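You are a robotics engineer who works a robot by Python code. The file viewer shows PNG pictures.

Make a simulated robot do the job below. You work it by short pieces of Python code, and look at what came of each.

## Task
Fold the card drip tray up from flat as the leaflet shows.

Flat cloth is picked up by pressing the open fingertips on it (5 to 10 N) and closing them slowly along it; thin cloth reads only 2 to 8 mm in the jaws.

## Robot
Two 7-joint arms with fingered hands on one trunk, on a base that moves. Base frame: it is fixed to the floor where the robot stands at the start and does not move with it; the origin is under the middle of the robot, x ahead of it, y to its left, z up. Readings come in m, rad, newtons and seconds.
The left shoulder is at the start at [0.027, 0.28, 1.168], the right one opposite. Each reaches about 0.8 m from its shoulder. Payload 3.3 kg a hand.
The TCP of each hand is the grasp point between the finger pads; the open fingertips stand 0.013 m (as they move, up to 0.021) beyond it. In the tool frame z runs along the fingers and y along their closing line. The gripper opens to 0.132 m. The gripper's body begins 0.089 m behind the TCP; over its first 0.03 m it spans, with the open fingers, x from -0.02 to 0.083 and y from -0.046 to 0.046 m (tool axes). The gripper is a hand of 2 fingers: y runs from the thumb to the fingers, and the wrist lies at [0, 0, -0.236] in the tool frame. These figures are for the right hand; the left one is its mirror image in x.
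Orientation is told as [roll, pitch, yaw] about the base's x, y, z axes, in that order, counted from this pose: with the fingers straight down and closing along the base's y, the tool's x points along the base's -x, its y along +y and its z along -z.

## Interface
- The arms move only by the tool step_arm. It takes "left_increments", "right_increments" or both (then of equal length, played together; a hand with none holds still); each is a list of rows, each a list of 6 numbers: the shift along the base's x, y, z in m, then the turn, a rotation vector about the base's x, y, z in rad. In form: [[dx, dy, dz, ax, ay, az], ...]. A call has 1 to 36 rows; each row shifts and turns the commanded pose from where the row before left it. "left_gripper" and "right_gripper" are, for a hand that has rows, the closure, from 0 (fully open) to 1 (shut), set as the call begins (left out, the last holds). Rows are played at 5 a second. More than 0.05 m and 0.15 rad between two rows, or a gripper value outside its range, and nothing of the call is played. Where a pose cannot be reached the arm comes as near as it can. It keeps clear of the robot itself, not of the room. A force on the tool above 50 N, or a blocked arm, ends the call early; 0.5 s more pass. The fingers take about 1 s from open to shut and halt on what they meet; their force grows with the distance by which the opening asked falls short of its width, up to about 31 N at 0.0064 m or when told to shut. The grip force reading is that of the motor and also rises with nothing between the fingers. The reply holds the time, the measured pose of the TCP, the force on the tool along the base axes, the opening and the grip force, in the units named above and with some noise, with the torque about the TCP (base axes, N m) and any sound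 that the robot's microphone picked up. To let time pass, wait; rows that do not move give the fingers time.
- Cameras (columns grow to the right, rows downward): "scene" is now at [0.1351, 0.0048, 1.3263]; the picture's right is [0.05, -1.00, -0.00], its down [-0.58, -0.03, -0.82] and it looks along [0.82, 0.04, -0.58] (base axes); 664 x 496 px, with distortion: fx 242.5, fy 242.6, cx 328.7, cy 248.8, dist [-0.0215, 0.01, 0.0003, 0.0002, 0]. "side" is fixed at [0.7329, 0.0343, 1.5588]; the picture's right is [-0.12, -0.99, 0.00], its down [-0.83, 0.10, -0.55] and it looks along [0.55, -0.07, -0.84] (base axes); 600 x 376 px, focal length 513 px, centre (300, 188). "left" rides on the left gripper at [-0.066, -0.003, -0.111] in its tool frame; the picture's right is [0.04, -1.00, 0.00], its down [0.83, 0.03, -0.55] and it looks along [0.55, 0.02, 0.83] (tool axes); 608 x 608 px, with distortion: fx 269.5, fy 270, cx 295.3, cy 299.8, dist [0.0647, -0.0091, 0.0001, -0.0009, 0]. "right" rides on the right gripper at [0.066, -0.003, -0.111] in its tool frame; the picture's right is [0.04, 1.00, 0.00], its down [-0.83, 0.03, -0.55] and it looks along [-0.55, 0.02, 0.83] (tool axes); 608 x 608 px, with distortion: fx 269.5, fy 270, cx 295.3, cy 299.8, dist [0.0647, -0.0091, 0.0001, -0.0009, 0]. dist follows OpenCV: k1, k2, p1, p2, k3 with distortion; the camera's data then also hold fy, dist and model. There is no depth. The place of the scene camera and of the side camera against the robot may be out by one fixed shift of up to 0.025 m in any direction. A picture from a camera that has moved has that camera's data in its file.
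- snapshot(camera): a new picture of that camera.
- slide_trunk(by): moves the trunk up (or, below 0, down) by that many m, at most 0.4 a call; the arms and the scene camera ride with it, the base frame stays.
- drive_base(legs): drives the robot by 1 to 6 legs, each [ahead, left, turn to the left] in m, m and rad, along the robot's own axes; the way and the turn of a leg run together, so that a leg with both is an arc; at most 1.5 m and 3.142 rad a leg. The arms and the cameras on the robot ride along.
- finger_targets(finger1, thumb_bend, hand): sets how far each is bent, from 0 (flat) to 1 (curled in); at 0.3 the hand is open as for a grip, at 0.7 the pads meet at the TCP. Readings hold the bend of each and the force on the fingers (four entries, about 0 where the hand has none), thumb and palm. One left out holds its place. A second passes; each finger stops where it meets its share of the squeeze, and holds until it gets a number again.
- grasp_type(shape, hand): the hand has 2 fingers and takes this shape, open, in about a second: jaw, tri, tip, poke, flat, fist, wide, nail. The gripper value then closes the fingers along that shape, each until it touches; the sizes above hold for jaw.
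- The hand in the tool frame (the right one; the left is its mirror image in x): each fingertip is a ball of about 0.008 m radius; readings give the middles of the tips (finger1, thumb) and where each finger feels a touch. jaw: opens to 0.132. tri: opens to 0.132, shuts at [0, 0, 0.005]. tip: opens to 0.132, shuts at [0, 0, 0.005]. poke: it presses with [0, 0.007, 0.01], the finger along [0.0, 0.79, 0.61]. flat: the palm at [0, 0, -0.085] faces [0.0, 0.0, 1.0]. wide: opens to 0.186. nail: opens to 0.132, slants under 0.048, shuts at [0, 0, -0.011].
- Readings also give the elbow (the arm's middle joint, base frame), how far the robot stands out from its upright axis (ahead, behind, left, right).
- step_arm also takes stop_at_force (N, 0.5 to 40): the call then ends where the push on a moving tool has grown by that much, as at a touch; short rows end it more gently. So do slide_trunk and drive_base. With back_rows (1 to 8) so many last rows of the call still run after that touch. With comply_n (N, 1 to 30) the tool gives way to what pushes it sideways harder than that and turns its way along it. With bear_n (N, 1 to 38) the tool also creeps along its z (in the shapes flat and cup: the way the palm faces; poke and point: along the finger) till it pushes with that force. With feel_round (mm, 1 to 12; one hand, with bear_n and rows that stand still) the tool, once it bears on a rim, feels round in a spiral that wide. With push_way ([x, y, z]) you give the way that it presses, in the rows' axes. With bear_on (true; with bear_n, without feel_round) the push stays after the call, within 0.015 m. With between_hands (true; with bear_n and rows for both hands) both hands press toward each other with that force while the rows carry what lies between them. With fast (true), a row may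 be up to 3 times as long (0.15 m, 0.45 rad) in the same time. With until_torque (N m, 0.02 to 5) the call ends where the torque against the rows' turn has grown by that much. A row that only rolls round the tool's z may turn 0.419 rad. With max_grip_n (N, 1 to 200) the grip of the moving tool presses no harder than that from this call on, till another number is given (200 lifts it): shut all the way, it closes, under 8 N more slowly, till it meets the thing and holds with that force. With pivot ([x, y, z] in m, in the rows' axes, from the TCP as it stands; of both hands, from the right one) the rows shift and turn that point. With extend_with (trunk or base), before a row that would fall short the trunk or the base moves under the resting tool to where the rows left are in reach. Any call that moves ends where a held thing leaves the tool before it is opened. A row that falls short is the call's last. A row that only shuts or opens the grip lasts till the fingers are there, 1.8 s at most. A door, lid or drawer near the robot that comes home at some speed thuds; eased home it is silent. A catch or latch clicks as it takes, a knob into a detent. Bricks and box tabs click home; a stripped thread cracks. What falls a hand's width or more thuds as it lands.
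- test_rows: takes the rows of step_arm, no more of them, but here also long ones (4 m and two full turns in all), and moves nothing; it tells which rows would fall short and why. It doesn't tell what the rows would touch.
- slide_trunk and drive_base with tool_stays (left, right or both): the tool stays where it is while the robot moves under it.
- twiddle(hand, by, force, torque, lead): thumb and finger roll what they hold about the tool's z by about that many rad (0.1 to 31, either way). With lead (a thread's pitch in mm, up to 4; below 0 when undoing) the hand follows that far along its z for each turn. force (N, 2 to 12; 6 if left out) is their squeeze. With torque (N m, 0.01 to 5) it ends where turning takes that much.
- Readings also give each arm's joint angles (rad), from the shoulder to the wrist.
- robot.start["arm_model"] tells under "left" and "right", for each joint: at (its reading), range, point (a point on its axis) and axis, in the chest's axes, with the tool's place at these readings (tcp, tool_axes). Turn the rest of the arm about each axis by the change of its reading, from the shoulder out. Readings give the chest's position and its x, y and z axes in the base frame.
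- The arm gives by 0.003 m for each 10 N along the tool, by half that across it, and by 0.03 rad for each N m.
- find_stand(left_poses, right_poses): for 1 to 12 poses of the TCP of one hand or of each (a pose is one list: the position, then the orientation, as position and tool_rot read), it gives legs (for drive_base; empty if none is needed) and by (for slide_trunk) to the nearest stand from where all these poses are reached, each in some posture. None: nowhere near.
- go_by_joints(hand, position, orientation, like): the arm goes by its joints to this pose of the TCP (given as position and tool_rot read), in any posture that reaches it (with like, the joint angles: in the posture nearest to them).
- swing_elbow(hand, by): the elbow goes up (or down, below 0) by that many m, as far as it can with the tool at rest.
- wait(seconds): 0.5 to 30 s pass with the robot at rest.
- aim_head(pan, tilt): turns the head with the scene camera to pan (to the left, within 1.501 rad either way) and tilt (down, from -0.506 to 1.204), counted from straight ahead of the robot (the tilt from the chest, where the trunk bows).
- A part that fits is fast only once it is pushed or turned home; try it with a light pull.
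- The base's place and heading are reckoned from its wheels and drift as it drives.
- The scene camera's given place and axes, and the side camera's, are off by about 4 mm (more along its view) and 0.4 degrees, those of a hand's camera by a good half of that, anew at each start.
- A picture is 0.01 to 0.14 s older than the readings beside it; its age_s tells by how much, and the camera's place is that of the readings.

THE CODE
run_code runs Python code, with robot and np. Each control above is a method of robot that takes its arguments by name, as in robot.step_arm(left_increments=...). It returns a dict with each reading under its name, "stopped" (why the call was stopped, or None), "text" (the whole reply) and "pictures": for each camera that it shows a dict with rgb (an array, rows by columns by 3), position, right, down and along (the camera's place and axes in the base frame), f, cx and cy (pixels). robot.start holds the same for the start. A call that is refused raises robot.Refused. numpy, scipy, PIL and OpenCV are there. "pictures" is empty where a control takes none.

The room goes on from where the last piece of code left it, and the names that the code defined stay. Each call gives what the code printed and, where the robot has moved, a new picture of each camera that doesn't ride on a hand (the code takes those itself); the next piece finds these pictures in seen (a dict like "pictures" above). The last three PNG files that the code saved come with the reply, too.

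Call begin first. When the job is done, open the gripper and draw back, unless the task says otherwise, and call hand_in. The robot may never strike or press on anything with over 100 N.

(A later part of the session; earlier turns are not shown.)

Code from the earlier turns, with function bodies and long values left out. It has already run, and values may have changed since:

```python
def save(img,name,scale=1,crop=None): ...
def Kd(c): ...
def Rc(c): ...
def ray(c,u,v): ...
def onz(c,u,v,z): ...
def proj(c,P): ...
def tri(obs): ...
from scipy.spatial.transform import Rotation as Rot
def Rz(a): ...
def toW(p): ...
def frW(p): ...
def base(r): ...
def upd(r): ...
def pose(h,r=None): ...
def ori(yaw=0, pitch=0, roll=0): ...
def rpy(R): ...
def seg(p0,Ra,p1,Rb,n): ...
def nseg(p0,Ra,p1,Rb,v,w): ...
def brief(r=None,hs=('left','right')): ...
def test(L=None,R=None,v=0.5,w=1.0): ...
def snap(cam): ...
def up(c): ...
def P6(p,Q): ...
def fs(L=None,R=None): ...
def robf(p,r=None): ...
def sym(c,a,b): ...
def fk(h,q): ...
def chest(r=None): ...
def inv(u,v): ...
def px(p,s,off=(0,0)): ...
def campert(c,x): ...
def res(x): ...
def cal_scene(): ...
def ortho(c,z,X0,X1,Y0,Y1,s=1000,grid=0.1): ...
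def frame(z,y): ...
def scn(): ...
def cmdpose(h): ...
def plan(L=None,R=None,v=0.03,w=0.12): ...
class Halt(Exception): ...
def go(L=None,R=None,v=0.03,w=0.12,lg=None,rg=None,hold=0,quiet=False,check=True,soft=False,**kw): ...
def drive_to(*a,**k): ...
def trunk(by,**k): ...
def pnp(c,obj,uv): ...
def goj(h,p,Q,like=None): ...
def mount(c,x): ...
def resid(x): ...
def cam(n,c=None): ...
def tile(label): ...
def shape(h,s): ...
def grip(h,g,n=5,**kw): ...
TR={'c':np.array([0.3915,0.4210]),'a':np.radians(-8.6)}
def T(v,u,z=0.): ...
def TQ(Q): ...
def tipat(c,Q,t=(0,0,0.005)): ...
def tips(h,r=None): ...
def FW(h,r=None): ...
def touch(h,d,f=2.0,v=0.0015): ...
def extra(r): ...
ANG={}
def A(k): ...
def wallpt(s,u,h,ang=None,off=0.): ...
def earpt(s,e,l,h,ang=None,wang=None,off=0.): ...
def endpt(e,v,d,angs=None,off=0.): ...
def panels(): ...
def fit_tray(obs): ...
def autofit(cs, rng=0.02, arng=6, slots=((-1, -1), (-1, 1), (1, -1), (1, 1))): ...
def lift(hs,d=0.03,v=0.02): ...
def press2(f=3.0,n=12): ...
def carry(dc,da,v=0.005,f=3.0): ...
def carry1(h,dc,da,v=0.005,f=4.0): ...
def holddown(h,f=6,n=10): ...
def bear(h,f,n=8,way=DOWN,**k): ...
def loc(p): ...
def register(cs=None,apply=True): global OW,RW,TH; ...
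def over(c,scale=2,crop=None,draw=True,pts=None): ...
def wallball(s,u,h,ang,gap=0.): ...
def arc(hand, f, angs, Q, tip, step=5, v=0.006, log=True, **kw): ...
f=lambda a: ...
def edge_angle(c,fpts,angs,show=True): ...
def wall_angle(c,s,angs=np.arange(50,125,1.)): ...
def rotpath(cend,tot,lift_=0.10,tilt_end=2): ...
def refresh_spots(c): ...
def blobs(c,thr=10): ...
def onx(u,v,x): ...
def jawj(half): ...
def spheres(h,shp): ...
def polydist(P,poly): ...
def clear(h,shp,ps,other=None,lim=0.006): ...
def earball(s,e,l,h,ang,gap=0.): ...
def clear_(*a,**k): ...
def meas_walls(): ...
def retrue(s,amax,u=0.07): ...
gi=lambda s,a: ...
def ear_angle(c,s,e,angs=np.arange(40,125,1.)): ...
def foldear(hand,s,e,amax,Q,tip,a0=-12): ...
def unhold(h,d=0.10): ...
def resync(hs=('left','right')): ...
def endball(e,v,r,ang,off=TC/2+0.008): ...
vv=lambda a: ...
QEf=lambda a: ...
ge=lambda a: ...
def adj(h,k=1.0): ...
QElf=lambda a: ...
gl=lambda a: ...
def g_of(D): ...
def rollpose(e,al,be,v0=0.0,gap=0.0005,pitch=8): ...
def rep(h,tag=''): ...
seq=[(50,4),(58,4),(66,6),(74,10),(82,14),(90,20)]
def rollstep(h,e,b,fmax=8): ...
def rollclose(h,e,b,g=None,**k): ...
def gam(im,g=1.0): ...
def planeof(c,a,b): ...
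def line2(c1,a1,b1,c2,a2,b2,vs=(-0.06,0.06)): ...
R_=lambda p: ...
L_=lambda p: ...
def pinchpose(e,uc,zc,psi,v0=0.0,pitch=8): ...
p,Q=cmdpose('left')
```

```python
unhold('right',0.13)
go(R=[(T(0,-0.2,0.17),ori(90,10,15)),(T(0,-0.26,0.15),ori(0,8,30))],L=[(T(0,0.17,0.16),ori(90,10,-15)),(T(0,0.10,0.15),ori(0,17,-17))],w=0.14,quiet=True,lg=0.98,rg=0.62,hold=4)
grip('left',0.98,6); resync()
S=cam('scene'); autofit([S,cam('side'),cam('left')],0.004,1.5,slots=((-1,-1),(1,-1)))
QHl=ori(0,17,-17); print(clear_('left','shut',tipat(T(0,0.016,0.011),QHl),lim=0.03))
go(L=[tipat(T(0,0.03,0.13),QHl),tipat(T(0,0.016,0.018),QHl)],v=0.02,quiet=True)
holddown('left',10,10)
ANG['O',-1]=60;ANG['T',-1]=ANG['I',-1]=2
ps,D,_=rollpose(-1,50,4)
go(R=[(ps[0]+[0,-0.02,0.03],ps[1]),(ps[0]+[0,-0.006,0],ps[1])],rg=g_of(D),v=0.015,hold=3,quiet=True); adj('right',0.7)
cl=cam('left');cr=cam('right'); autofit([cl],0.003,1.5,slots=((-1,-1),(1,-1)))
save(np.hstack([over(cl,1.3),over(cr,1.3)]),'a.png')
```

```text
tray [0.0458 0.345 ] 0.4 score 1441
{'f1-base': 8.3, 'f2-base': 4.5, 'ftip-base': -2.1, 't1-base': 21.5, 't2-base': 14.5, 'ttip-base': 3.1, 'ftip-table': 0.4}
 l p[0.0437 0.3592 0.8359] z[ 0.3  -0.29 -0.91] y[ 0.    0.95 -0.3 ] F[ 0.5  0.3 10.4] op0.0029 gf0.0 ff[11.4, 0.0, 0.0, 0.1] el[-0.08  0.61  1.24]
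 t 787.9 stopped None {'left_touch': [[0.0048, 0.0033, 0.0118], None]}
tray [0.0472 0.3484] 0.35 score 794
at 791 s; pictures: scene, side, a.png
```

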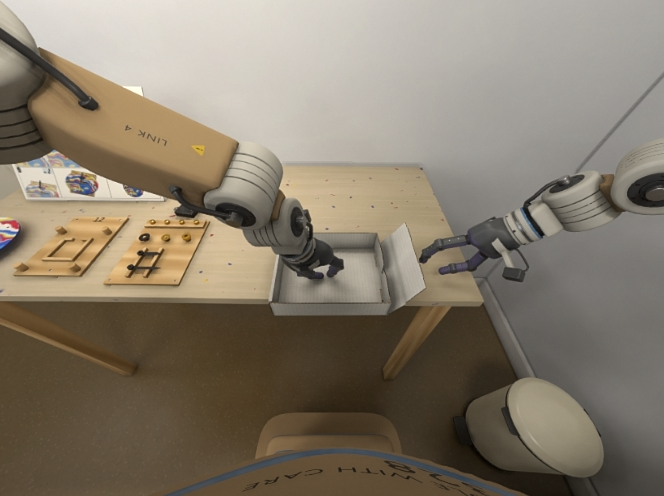

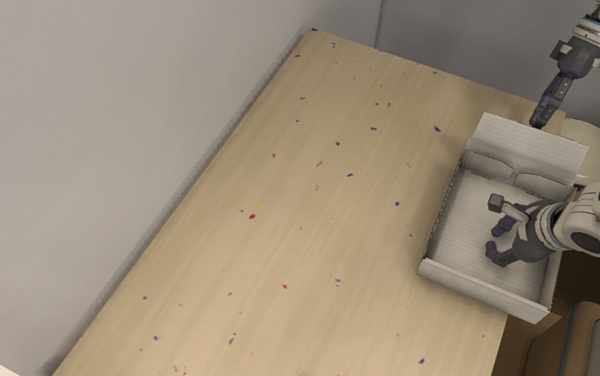

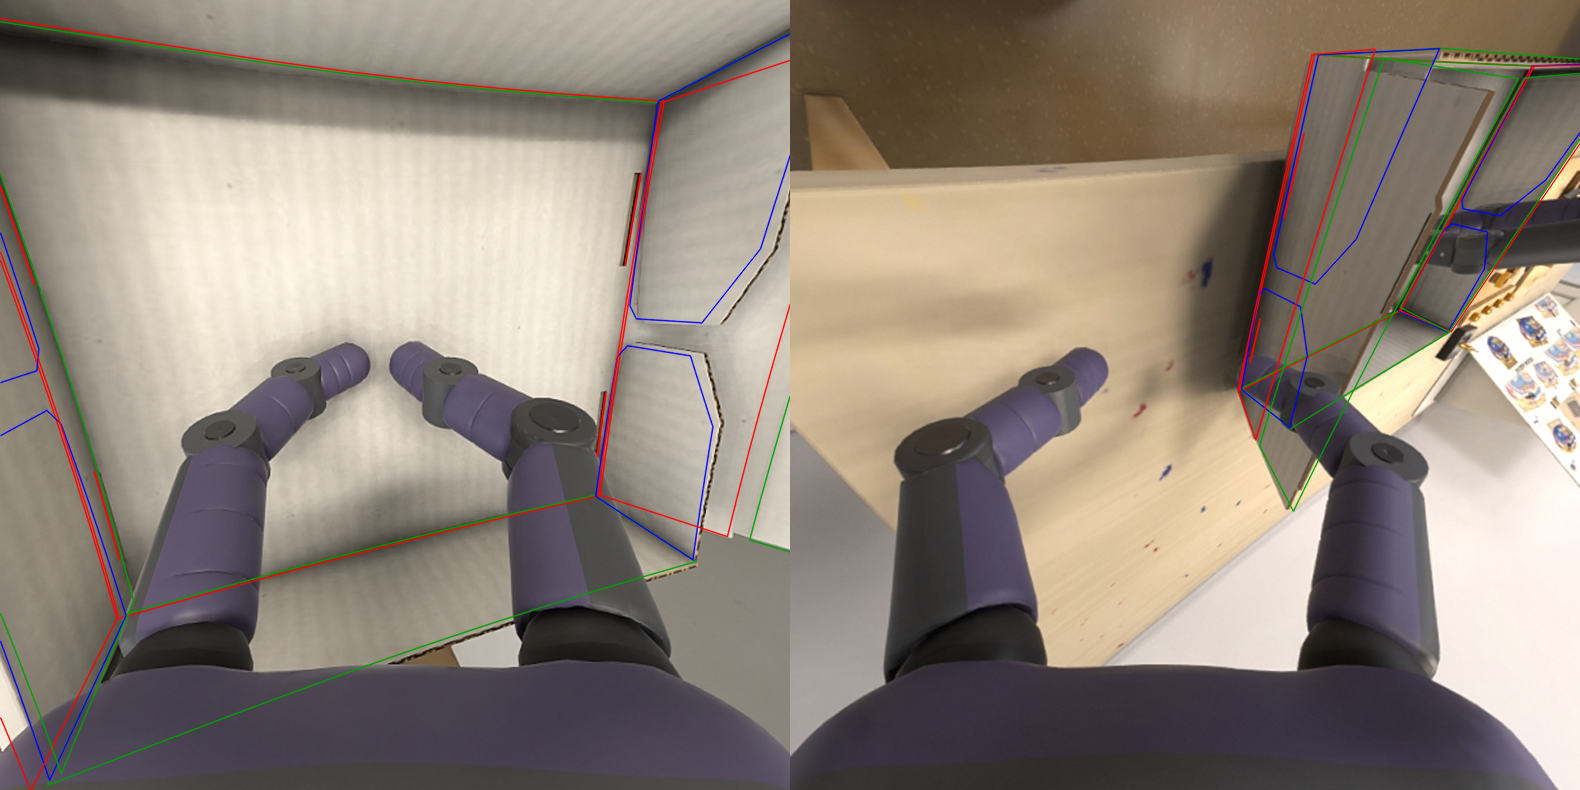

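```python
TR['c']=np.array([0.0462,0.3466]);TR['a']=np.radians(0.2)
go(R=[rollpose(-1,*x)[0] for x in seq],v=0.007,hold=1,quiet=True,stop_at_force=8,max_grip_n=21); rep('right',20)
for b0,b1 in ((20,50),(50,70),(70,86)):
    go(R=[rollpose(-1,90,b)[0] for b in np.linspace(b0,b1,5)[1:]],v=0.005,hold=2,quiet=True,stop_at_force=8); rep('right',b1)
for b in (102,114,126,138):
    if not rollstep('right',-1,b): break
save(np.hstack([over(cam('left'),1.3),over(cam('right'),1.3)]),'a.png')
```

```text
20 F [ 0.4 -0.6 -0.1] ff [0.9, 0.1] op 0.0499 tips [[-0.1117, 0.0987], [-0.1646, 0.0595]] | other [-0.   3.5 10.3] []
50 F [-0.5 -1.9  1. ] ff [2.2, 0.1] op 0.0498 tips [[-0.0914, 0.09], [-0.1443, 0.0508]] | other [-0.5  0.6 10. ] []
70 F [-0.1 -0.7  2.3] ff [1.5, 0.1] op 0.0505 tips [[-0.0779, 0.0793], [-0.1326, 0.0394]] | other [ 1.3 -0.1  9.8] []
86 F [ 0.3 -0.9  0.9] ff [1.5, 0.1] op 0.0491 tips [[-0.0742, 0.0686], [-0.1263, 0.0297]] | other [0.5 0.2 9.8] []
102 F [-0.1  0.2  1.5] ff [1.0, 0.1] op 0.0475 tips [[-0.0707, 0.0589], [-0.1272, 0.0281]] | other [1.  0.4 9.9] []
114 F [-0.4  0.1 -0.3] ff [0.8, 0.0] op 0.0408 tips [[-0.0706, 0.0488], [-0.1254, 0.0271]] | other [ 0.3  0.2 10.6] []
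126 F [ 0.3 -0.3  0.9] ff [1.1, 0.1] op 0.0378 tips [[-0.0762, 0.0399], [-0.1277, 0.0277]] | other [ 2.2  1.  10.9] []
138 F [-0.4  1.4  1.5] ff [2.1, 0.1] op 0.0336 tips [[-0.0805, 0.0356], [-0.1247, 0.0292]] | other [ 1.9 -0.2  9.5] []
at 811 s; pictures: scene, side, a.png
```

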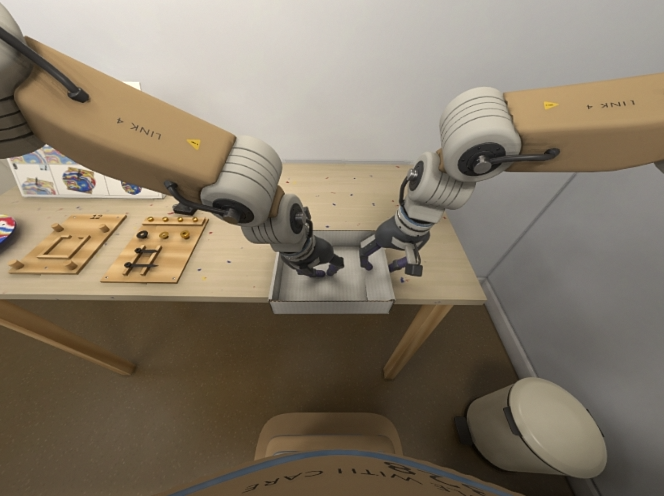

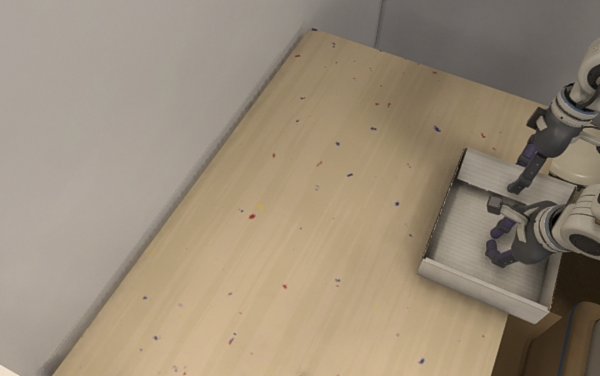

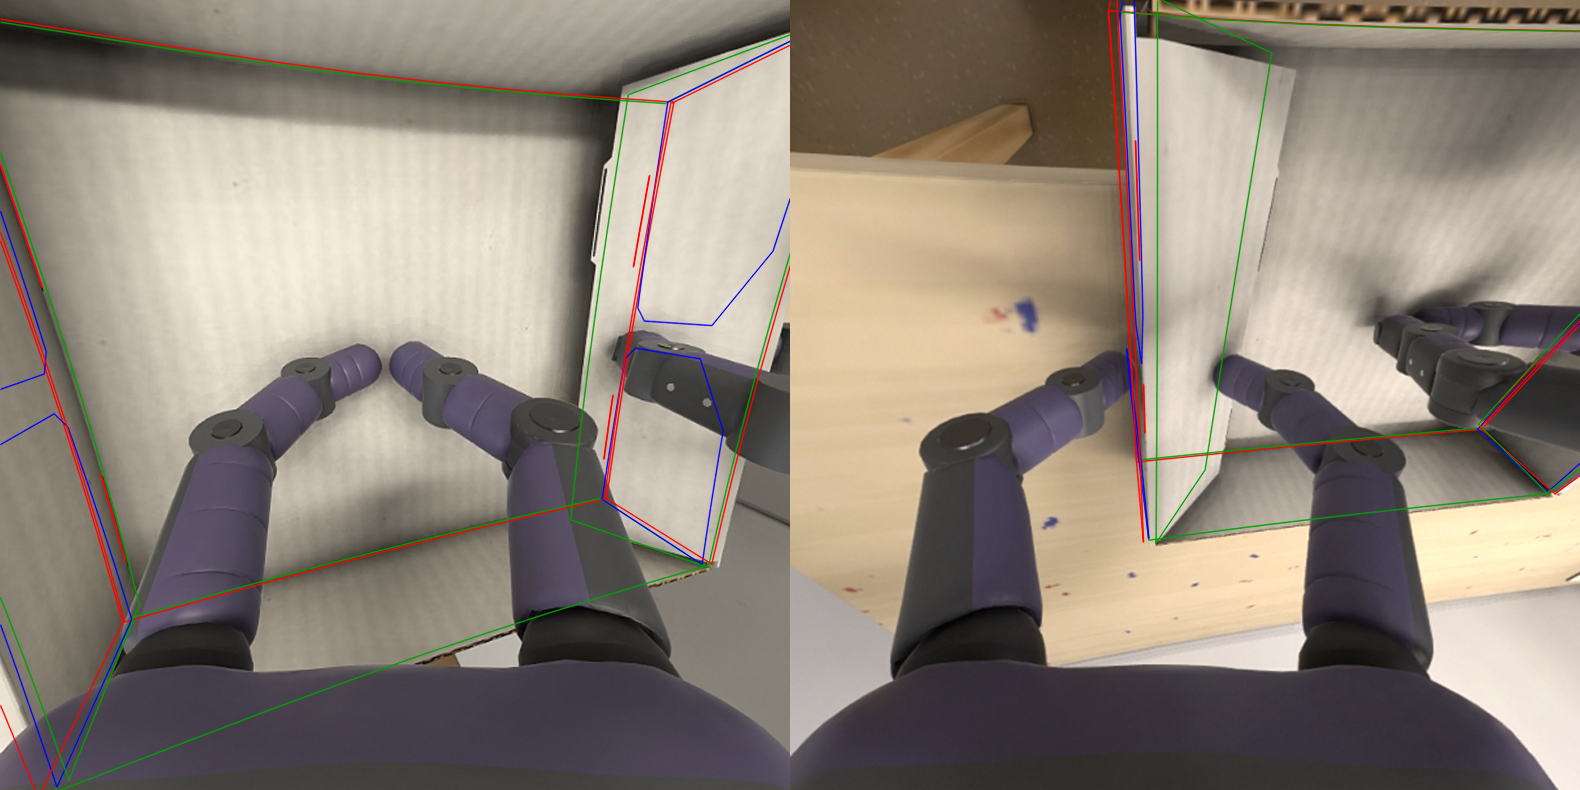

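```python
import inspect
print(TR)
rep('right'); rep('left')
```

```text
{'c': array([0.0462, 0.3466]), 'a': np.float64(0.003490658503988659)}
 F [-0.4  1.4  1.5] ff [2.1, 0.1] op 0.0336 tips [[-0.0805, 0.0356], [-0.1247, 0.0292]] | other [ 1.9 -0.2  9.5] []
 F [ 1.9 -0.2  9.5] ff [10.2, 0.0] op 0.0034 tips [[0.0212, 0.0085], [0.0027, 0.0141]] | other [-0.4  1.4  1.5] []
at 811 s; pictures: none, as the robot has not moved
```

```python
r=rollclose('right',-1,150)
r=rollclose('right',-1,160)
c=cam('left'); save(c['rgb'],'l.png') if False else None
```

```text
150 g0.80 F [-0.   1.8  1.6] ff [2.9, 2.0] op 0.0235 tips [[-0.0859, 0.0305], [-0.1218, 0.027]] | other [ 0.5 -1.8  9.6] []
  >> stopped in row 5 (right hand): the held thing left the tool; the commanded pose is now the measured one
160 g0.84 F [0.4 0.8 1.6] ff [1.5, 0.1] op 0.0207 tips [[-0.0873, 0.0259], [-0.1266, 0.0264]] | other [ 0.  -0.9 10.5] []
at 814 s; pictures: scene, side
```

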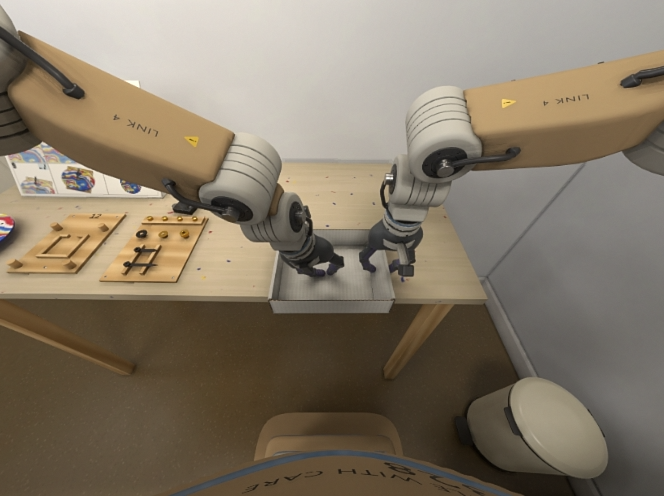

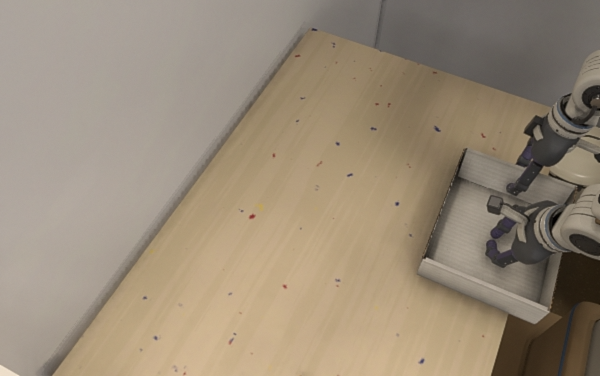

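```python
cl=cam('left'); cr=cam('right')
save(over(cl,1.5,draw=False),'l.png'); save(over(cr,1.5,draw=False),'r.png')
save(seen['side'],'s.png',3,(400,120,600,340))
rep('right')
```

```text
F [0.4 0.8 1.6] ff [1.5, 0.1] op 0.0207 tips [[-0.0873, 0.0259], [-0.1266, 0.0264]] | other [ 0.  -0.9 10.5] []
at 814 s; pictures: l.png, r.png, s.png
```

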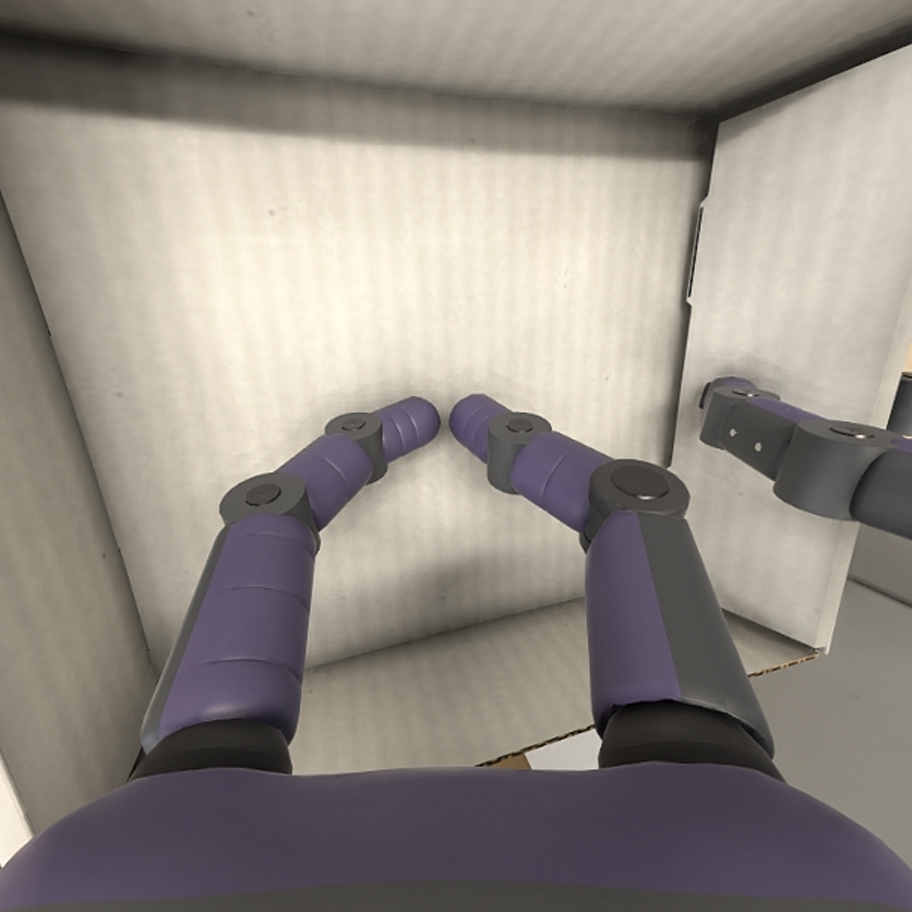

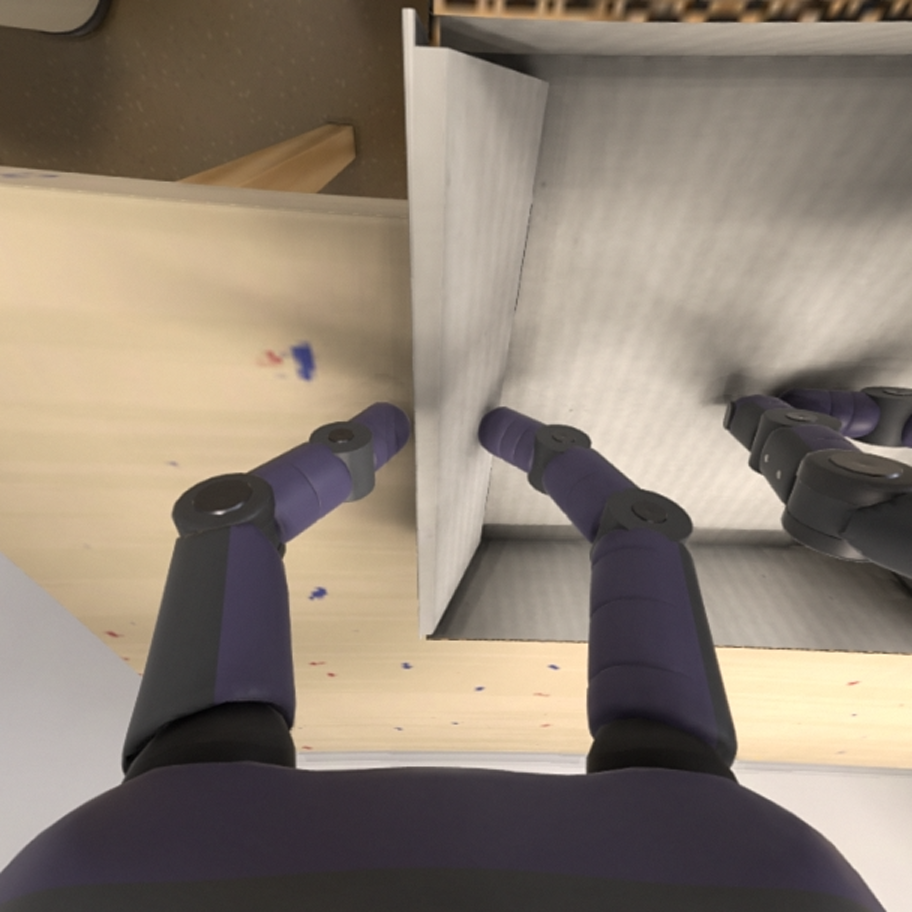

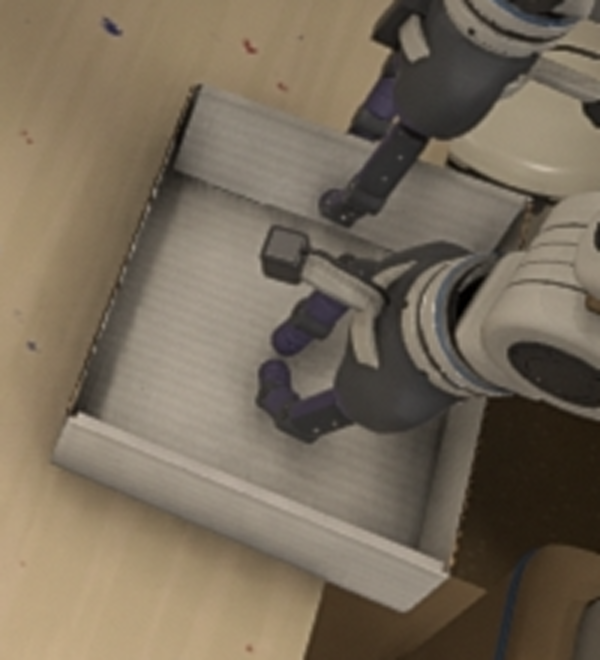

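```python
e=-1
r=go(R=pinchpose(e,0.1085,0.0155,-9),rg=0.85,v=0.003,w=0.05,hold=2,soft=True,stop_at_force=6,quiet=True); rep('right',str(r['stopped']))
r=go(R=pinchpose(e,0.109,0.014,-9),v=0.002,w=0.05,hold=2,soft=True,stop_at_force=6,quiet=True); rep('right',str(r['stopped']))
cl=cam('left'); cr=cam('right')
save(over(cl,1.5,draw=False),'l.png'); save(over(cr,1.5,draw=False),'r.png')
```

```text
None F [-0.2  3.1  2.4] ff [3.4, 0.0] op 0.0201 tips [[-0.0905, 0.0134], [-0.1272, 0.0199]] | other [ 2.3 -1.3  8.1] []
None F [-0.   3.1  2.6] ff [3.6, 0.0] op 0.0203 tips [[-0.0893, 0.0126], [-0.1261, 0.019]] | other [ 2.3 -1.8  9.8] []
at 816 s; pictures: scene, side, l.png, r.png
```

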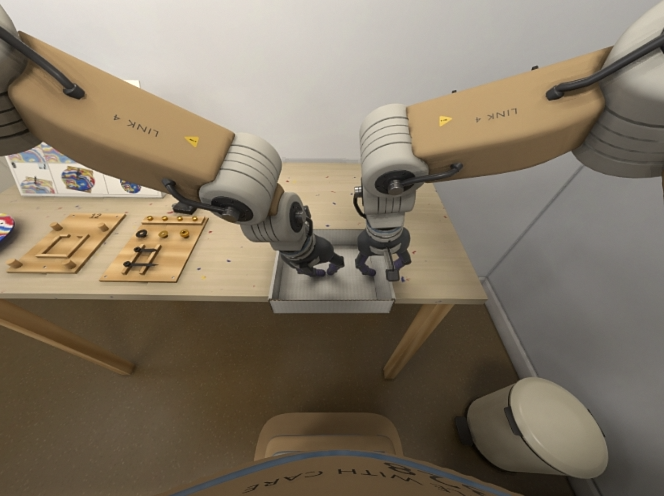

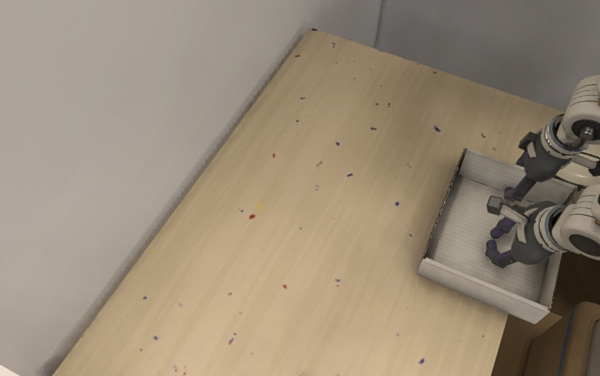

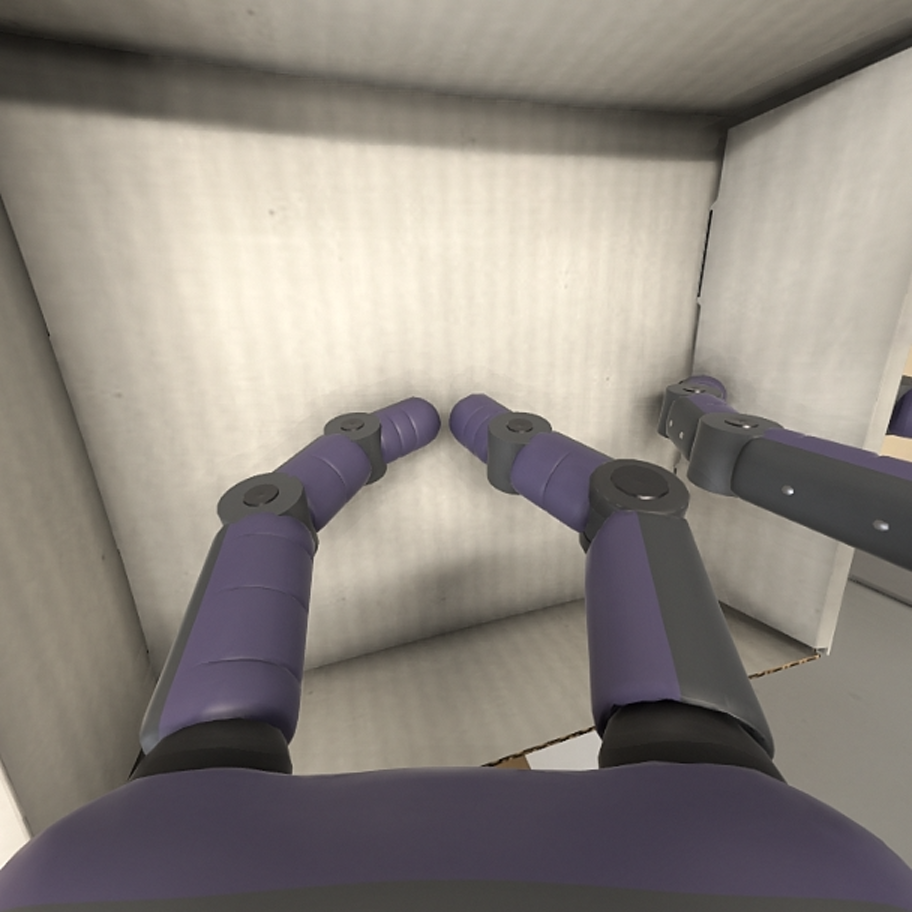

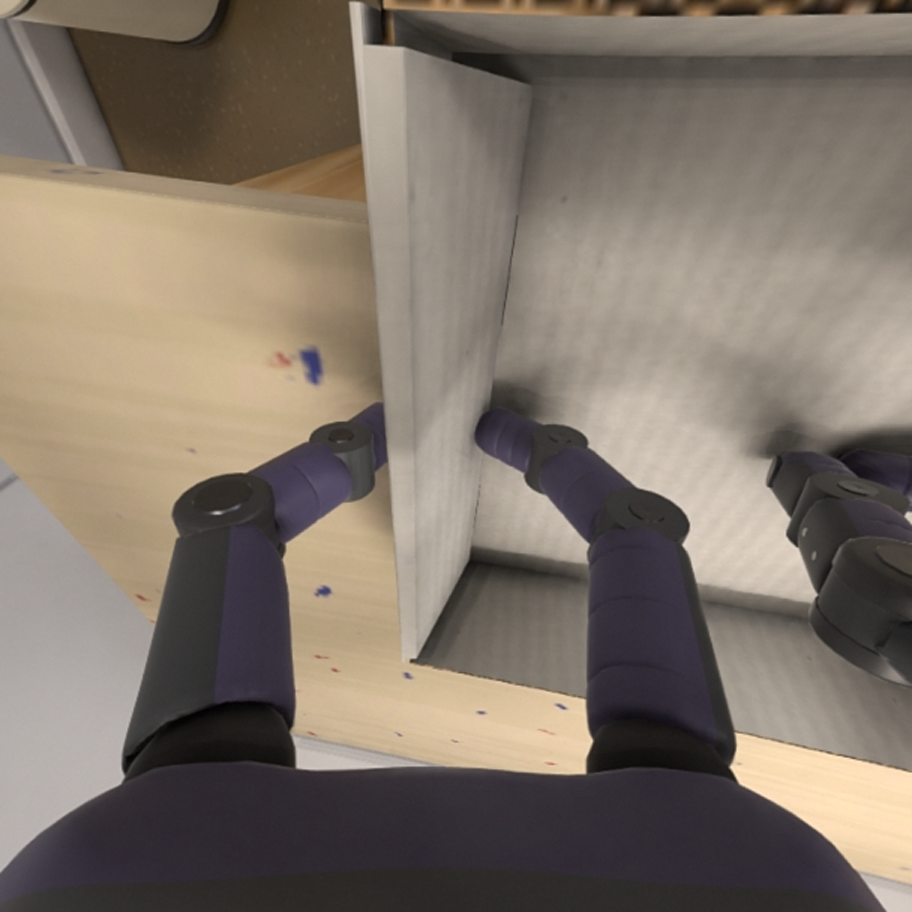

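```python
for g,uc,zc in ((0.89,0.111,0.015),(0.93,0.1125,0.016)):
    r=go(R=pinchpose(-1,uc,zc,-9),rg=g,v=0.001,hold=5,soft=True,check=False,quiet=True); rep('right',f'{g} {r["stopped"]}')
cl=cam('left'); cr=cam('right')
save(over(cl,1.5,draw=False),'l.png'); save(over(cr,1.5,draw=False),'r.png')
```

```text
0.89 None F [-0.3  0.5 -0.6] ff [0.5, 0.0] op 0.0156 tips [[-0.0973, 0.0135], [-0.1237, 0.0187]] | other [ 1.4 -2.2 10.1] []
0.93 None F [-0.5  1.7  2.4] ff [5.1, 2.7] op 0.0104 tips [[-0.0986, 0.0154], [-0.1221, 0.0191]] | other [ 0.7 -3.6 10.9] []
at 822 s; pictures: scene, side, l.png, r.png
```

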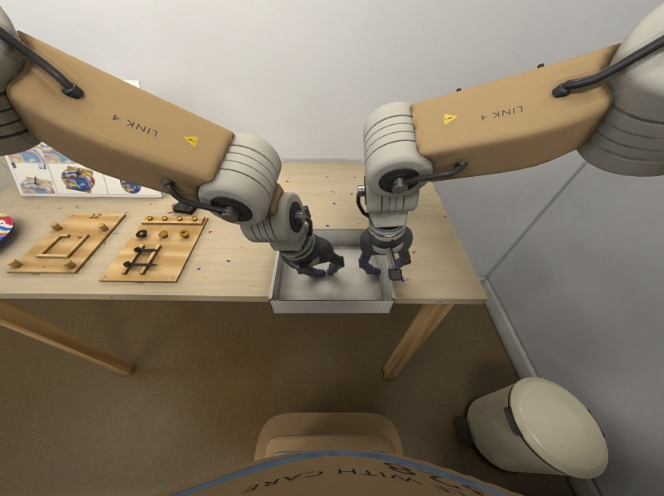

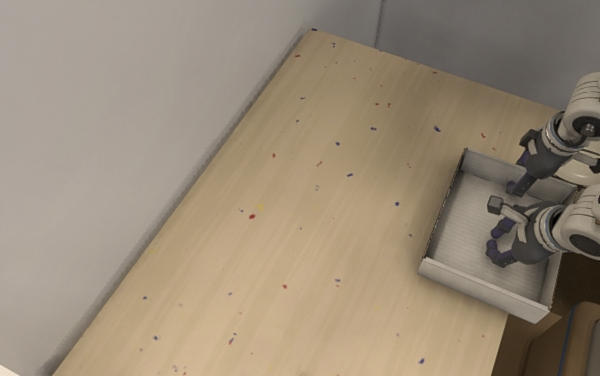

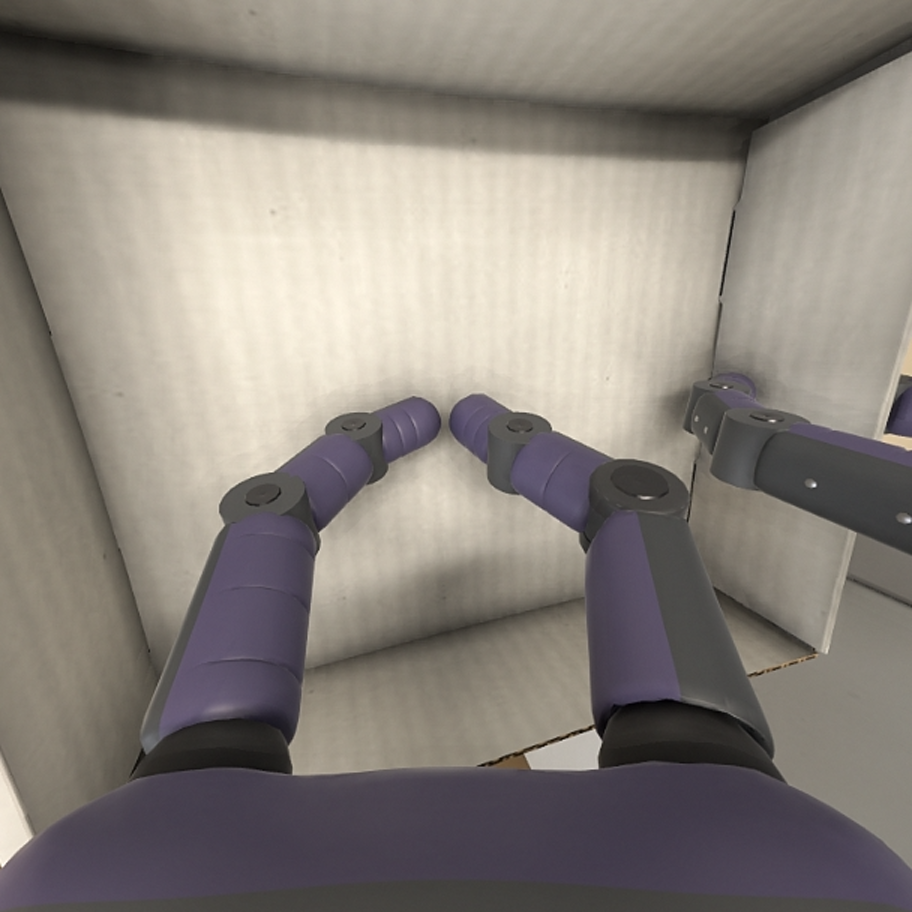

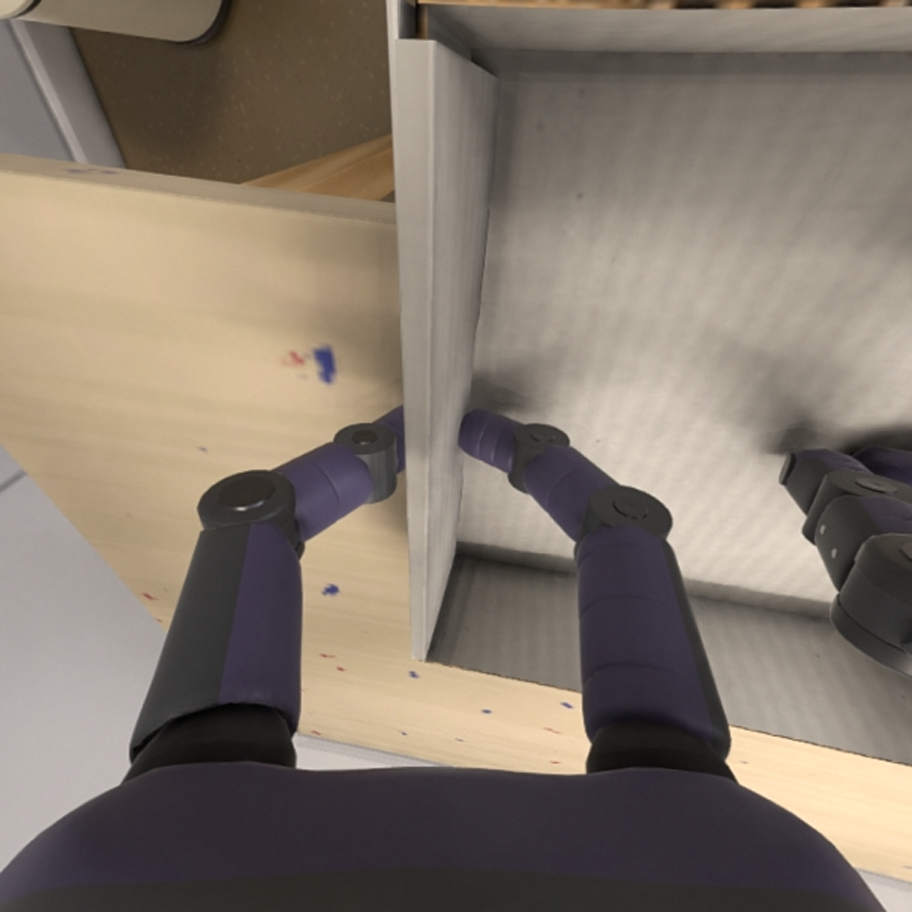

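```python
r=go(R=pinchpose(-1,0.113,0.0165,-9),rg=0.965,v=0.001,hold=5,soft=True,check=False,quiet=True); rep('right',f'{r["stopped"]}')
print(r['text'])
cl=cam('left'); cr=cam('right')
save(over(cl,3,crop=(400,50,608,450),draw=False),'l.png'); save(over(cr,1.5,draw=False),'r.png')
```

```text
None F [-0.3  1.6 -0.4] ff [17.1, 15.8] op 0.0087 tips [[-0.103, 0.017], [-0.1197, 0.0197]] | other [ 1.3 -3.8 10.3] []
t: 824.0
left_position: [1.0611, -0.3165, 0.8378]
left_tool_rot: [-0.321, -0.286, 1.071]
left_wrist_force: [3.9, -1.0, 10.3]
left_mean force: [3.02, -1.05, 10.76]
left_still pressing with: 10
left_moment: [-0.01, -0.04, 0.05]
left_opening: 0.0024
left_finger_force: 0.0
left_shape: jaw
left_bend: [0.69, 0.69]
left_finger forces: [10.2, 0.1, 0.0, 0.0, 0.0, 0.0]
left_fingertips: [[-0.0001, 0.0098, 0.0057], [-0.0004, -0.0106, 0.0054]]
left_touch: [[0.0038, 0.0085, 0.0142], -]
left_joint angles: [2.018, 0.028, -2.183, 1.787, -0.665, -0.082, -1.354]
left_elbow: [0.7812, -0.2832, 1.2295]
right_position: [1.1658, -0.3857, 0.8423]
right_tool_rot: [-0.157, -0.135, 1.008]
right_wrist_force: [-1.5, 0.6, -0.4]
right_mean force: [-1.07, 0.62, -0.06]
right_moment: [0.01, 0.05, 0.02]
right_opening: 0.0087
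right_finger_force: 20.0
right_shape: jaw
right_bend: [0.7, 0.69]
right_finger forces: [17.1, 0.1, 0.1, 0.0, 15.8, 0.0]
right_fingertips: [[-0.0006, 0.0091, 0.0025], [-0.0008, -0.0078, 0.0025]]
right_touch: [[-0.0004, 0.0047, 0.0039], [-0.0001, -0.0031, 0.0019]]
right_joint angles: [1.963, -0.058, -2.068, 1.504, -1.234, 0.232, 1.513]
right_elbow: [1.2038, -0.5588, 1.2177]
right joints allow a turn about the tool's z of: [1.571, -2.618]
trunk travel left (down, up): [-0.415, 0.346]
robot x, y, heading: [0.8315, -0.6805, 0.988]
stands out: [0.477, 0.31, 0.345, 0.34]
chest position: [0.844, -0.6715, 1.1318]
chest axes: [[0.5495, 0.834, -0.0498], [-0.835, 0.5502, 0.0002], [0.0276, 0.0414, 0.9988]]
head pan, tilt: [-0.002, 0.85]
at 824 s; pictures: scene, side, l.png, r.png
```

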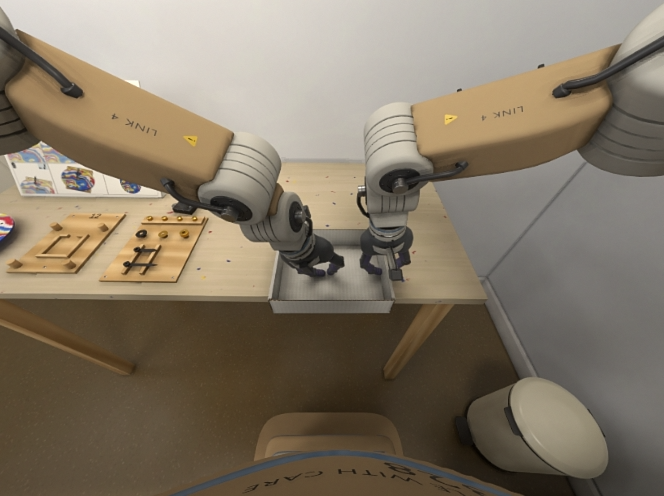

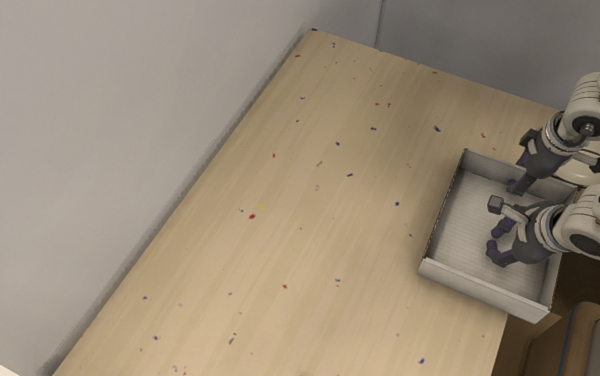

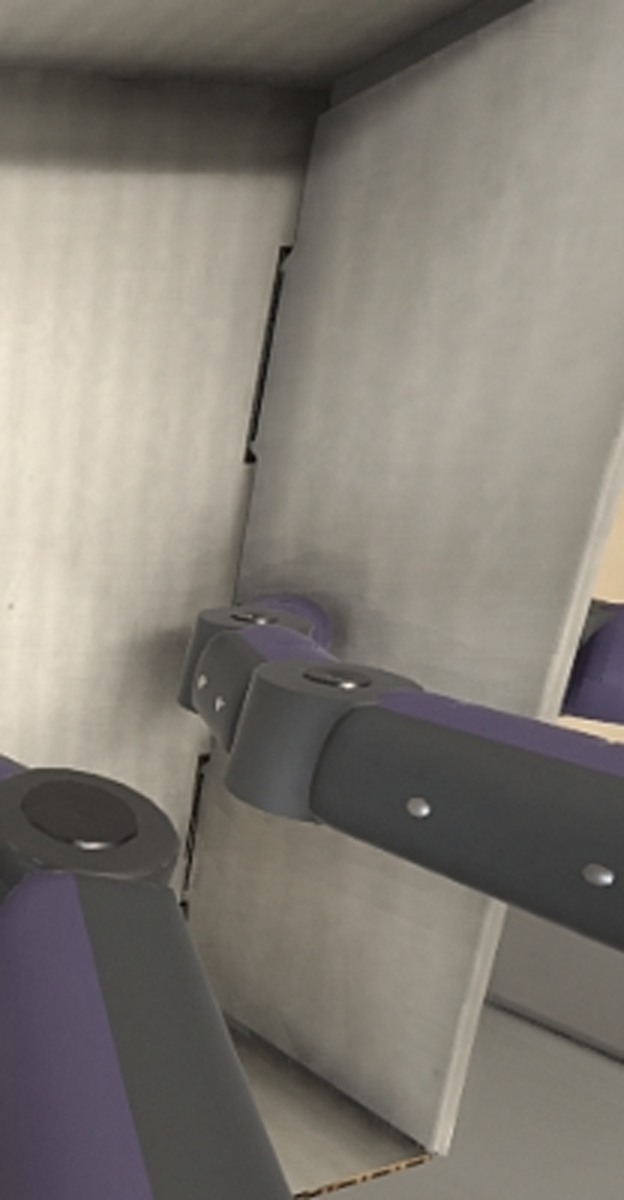

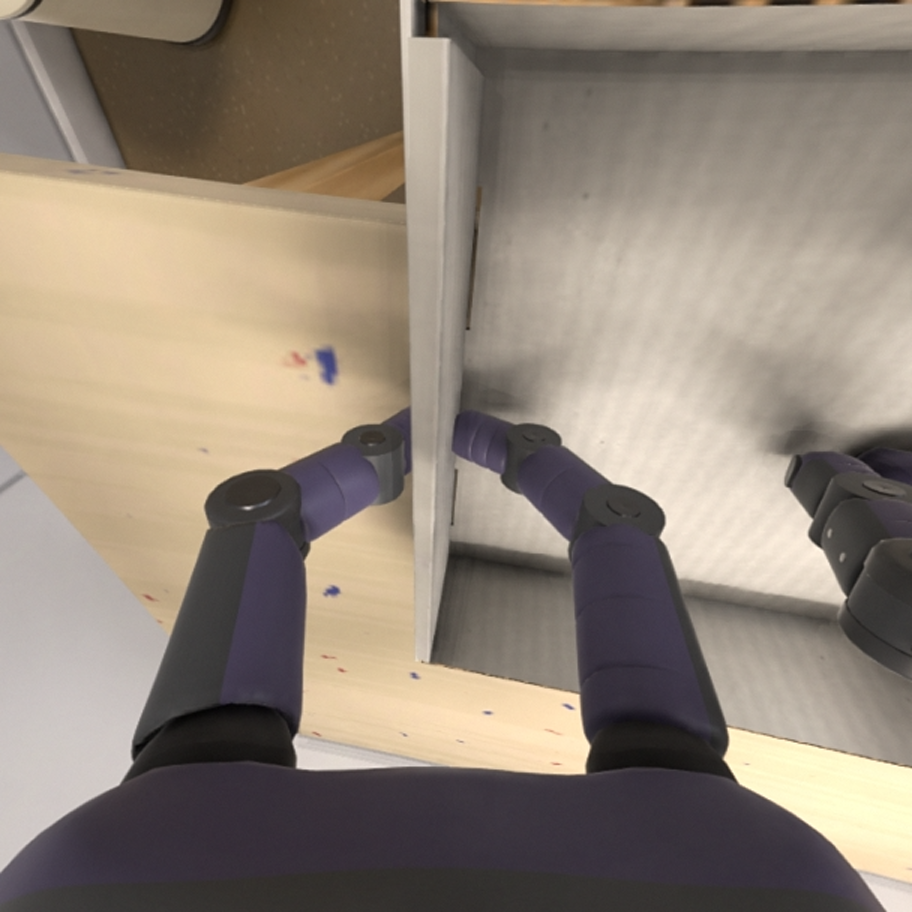

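```python
def snd(r): return [l for l in r['text'].split('\n') if any(k in l for k in ('sound','click','heard'))]
r=go(R=pinchpose(-1,0.1125,0.0165,-9),rg=0.93,v=0.001,hold=4,soft=True,check=False,quiet=True); rep('right',f'{r["stopped"]}')
r=go(R=pinchpose(-1,0.112,0.0165,-9),rg=0.86,v=0.001,hold=4,soft=True,check=False,quiet=True); rep('right',f'{r["stopped"]}')
cl=cam('left'); cr=cam('right')
save(over(cl,3,crop=(400,50,608,450),draw=False),'l.png'); save(over(cr,1.5,draw=False),'r.png')
```

```text
None F [-0.4  0.6 -0.4] ff [2.4, 2.3] op 0.0099 tips [[-0.102, 0.0153], [-0.1217, 0.0194]] | other [ 1.7 -2.7  8.4] []
None F [ 0.4 -0.2 -0.5] ff [0.0, 0.0] op 0.0185 tips [[-0.0976, 0.0136], [-0.1308, 0.0188]] | other [ 0.6 -2.  11.2] []
at 827 s; pictures: scene, side, l.png, r.png
```

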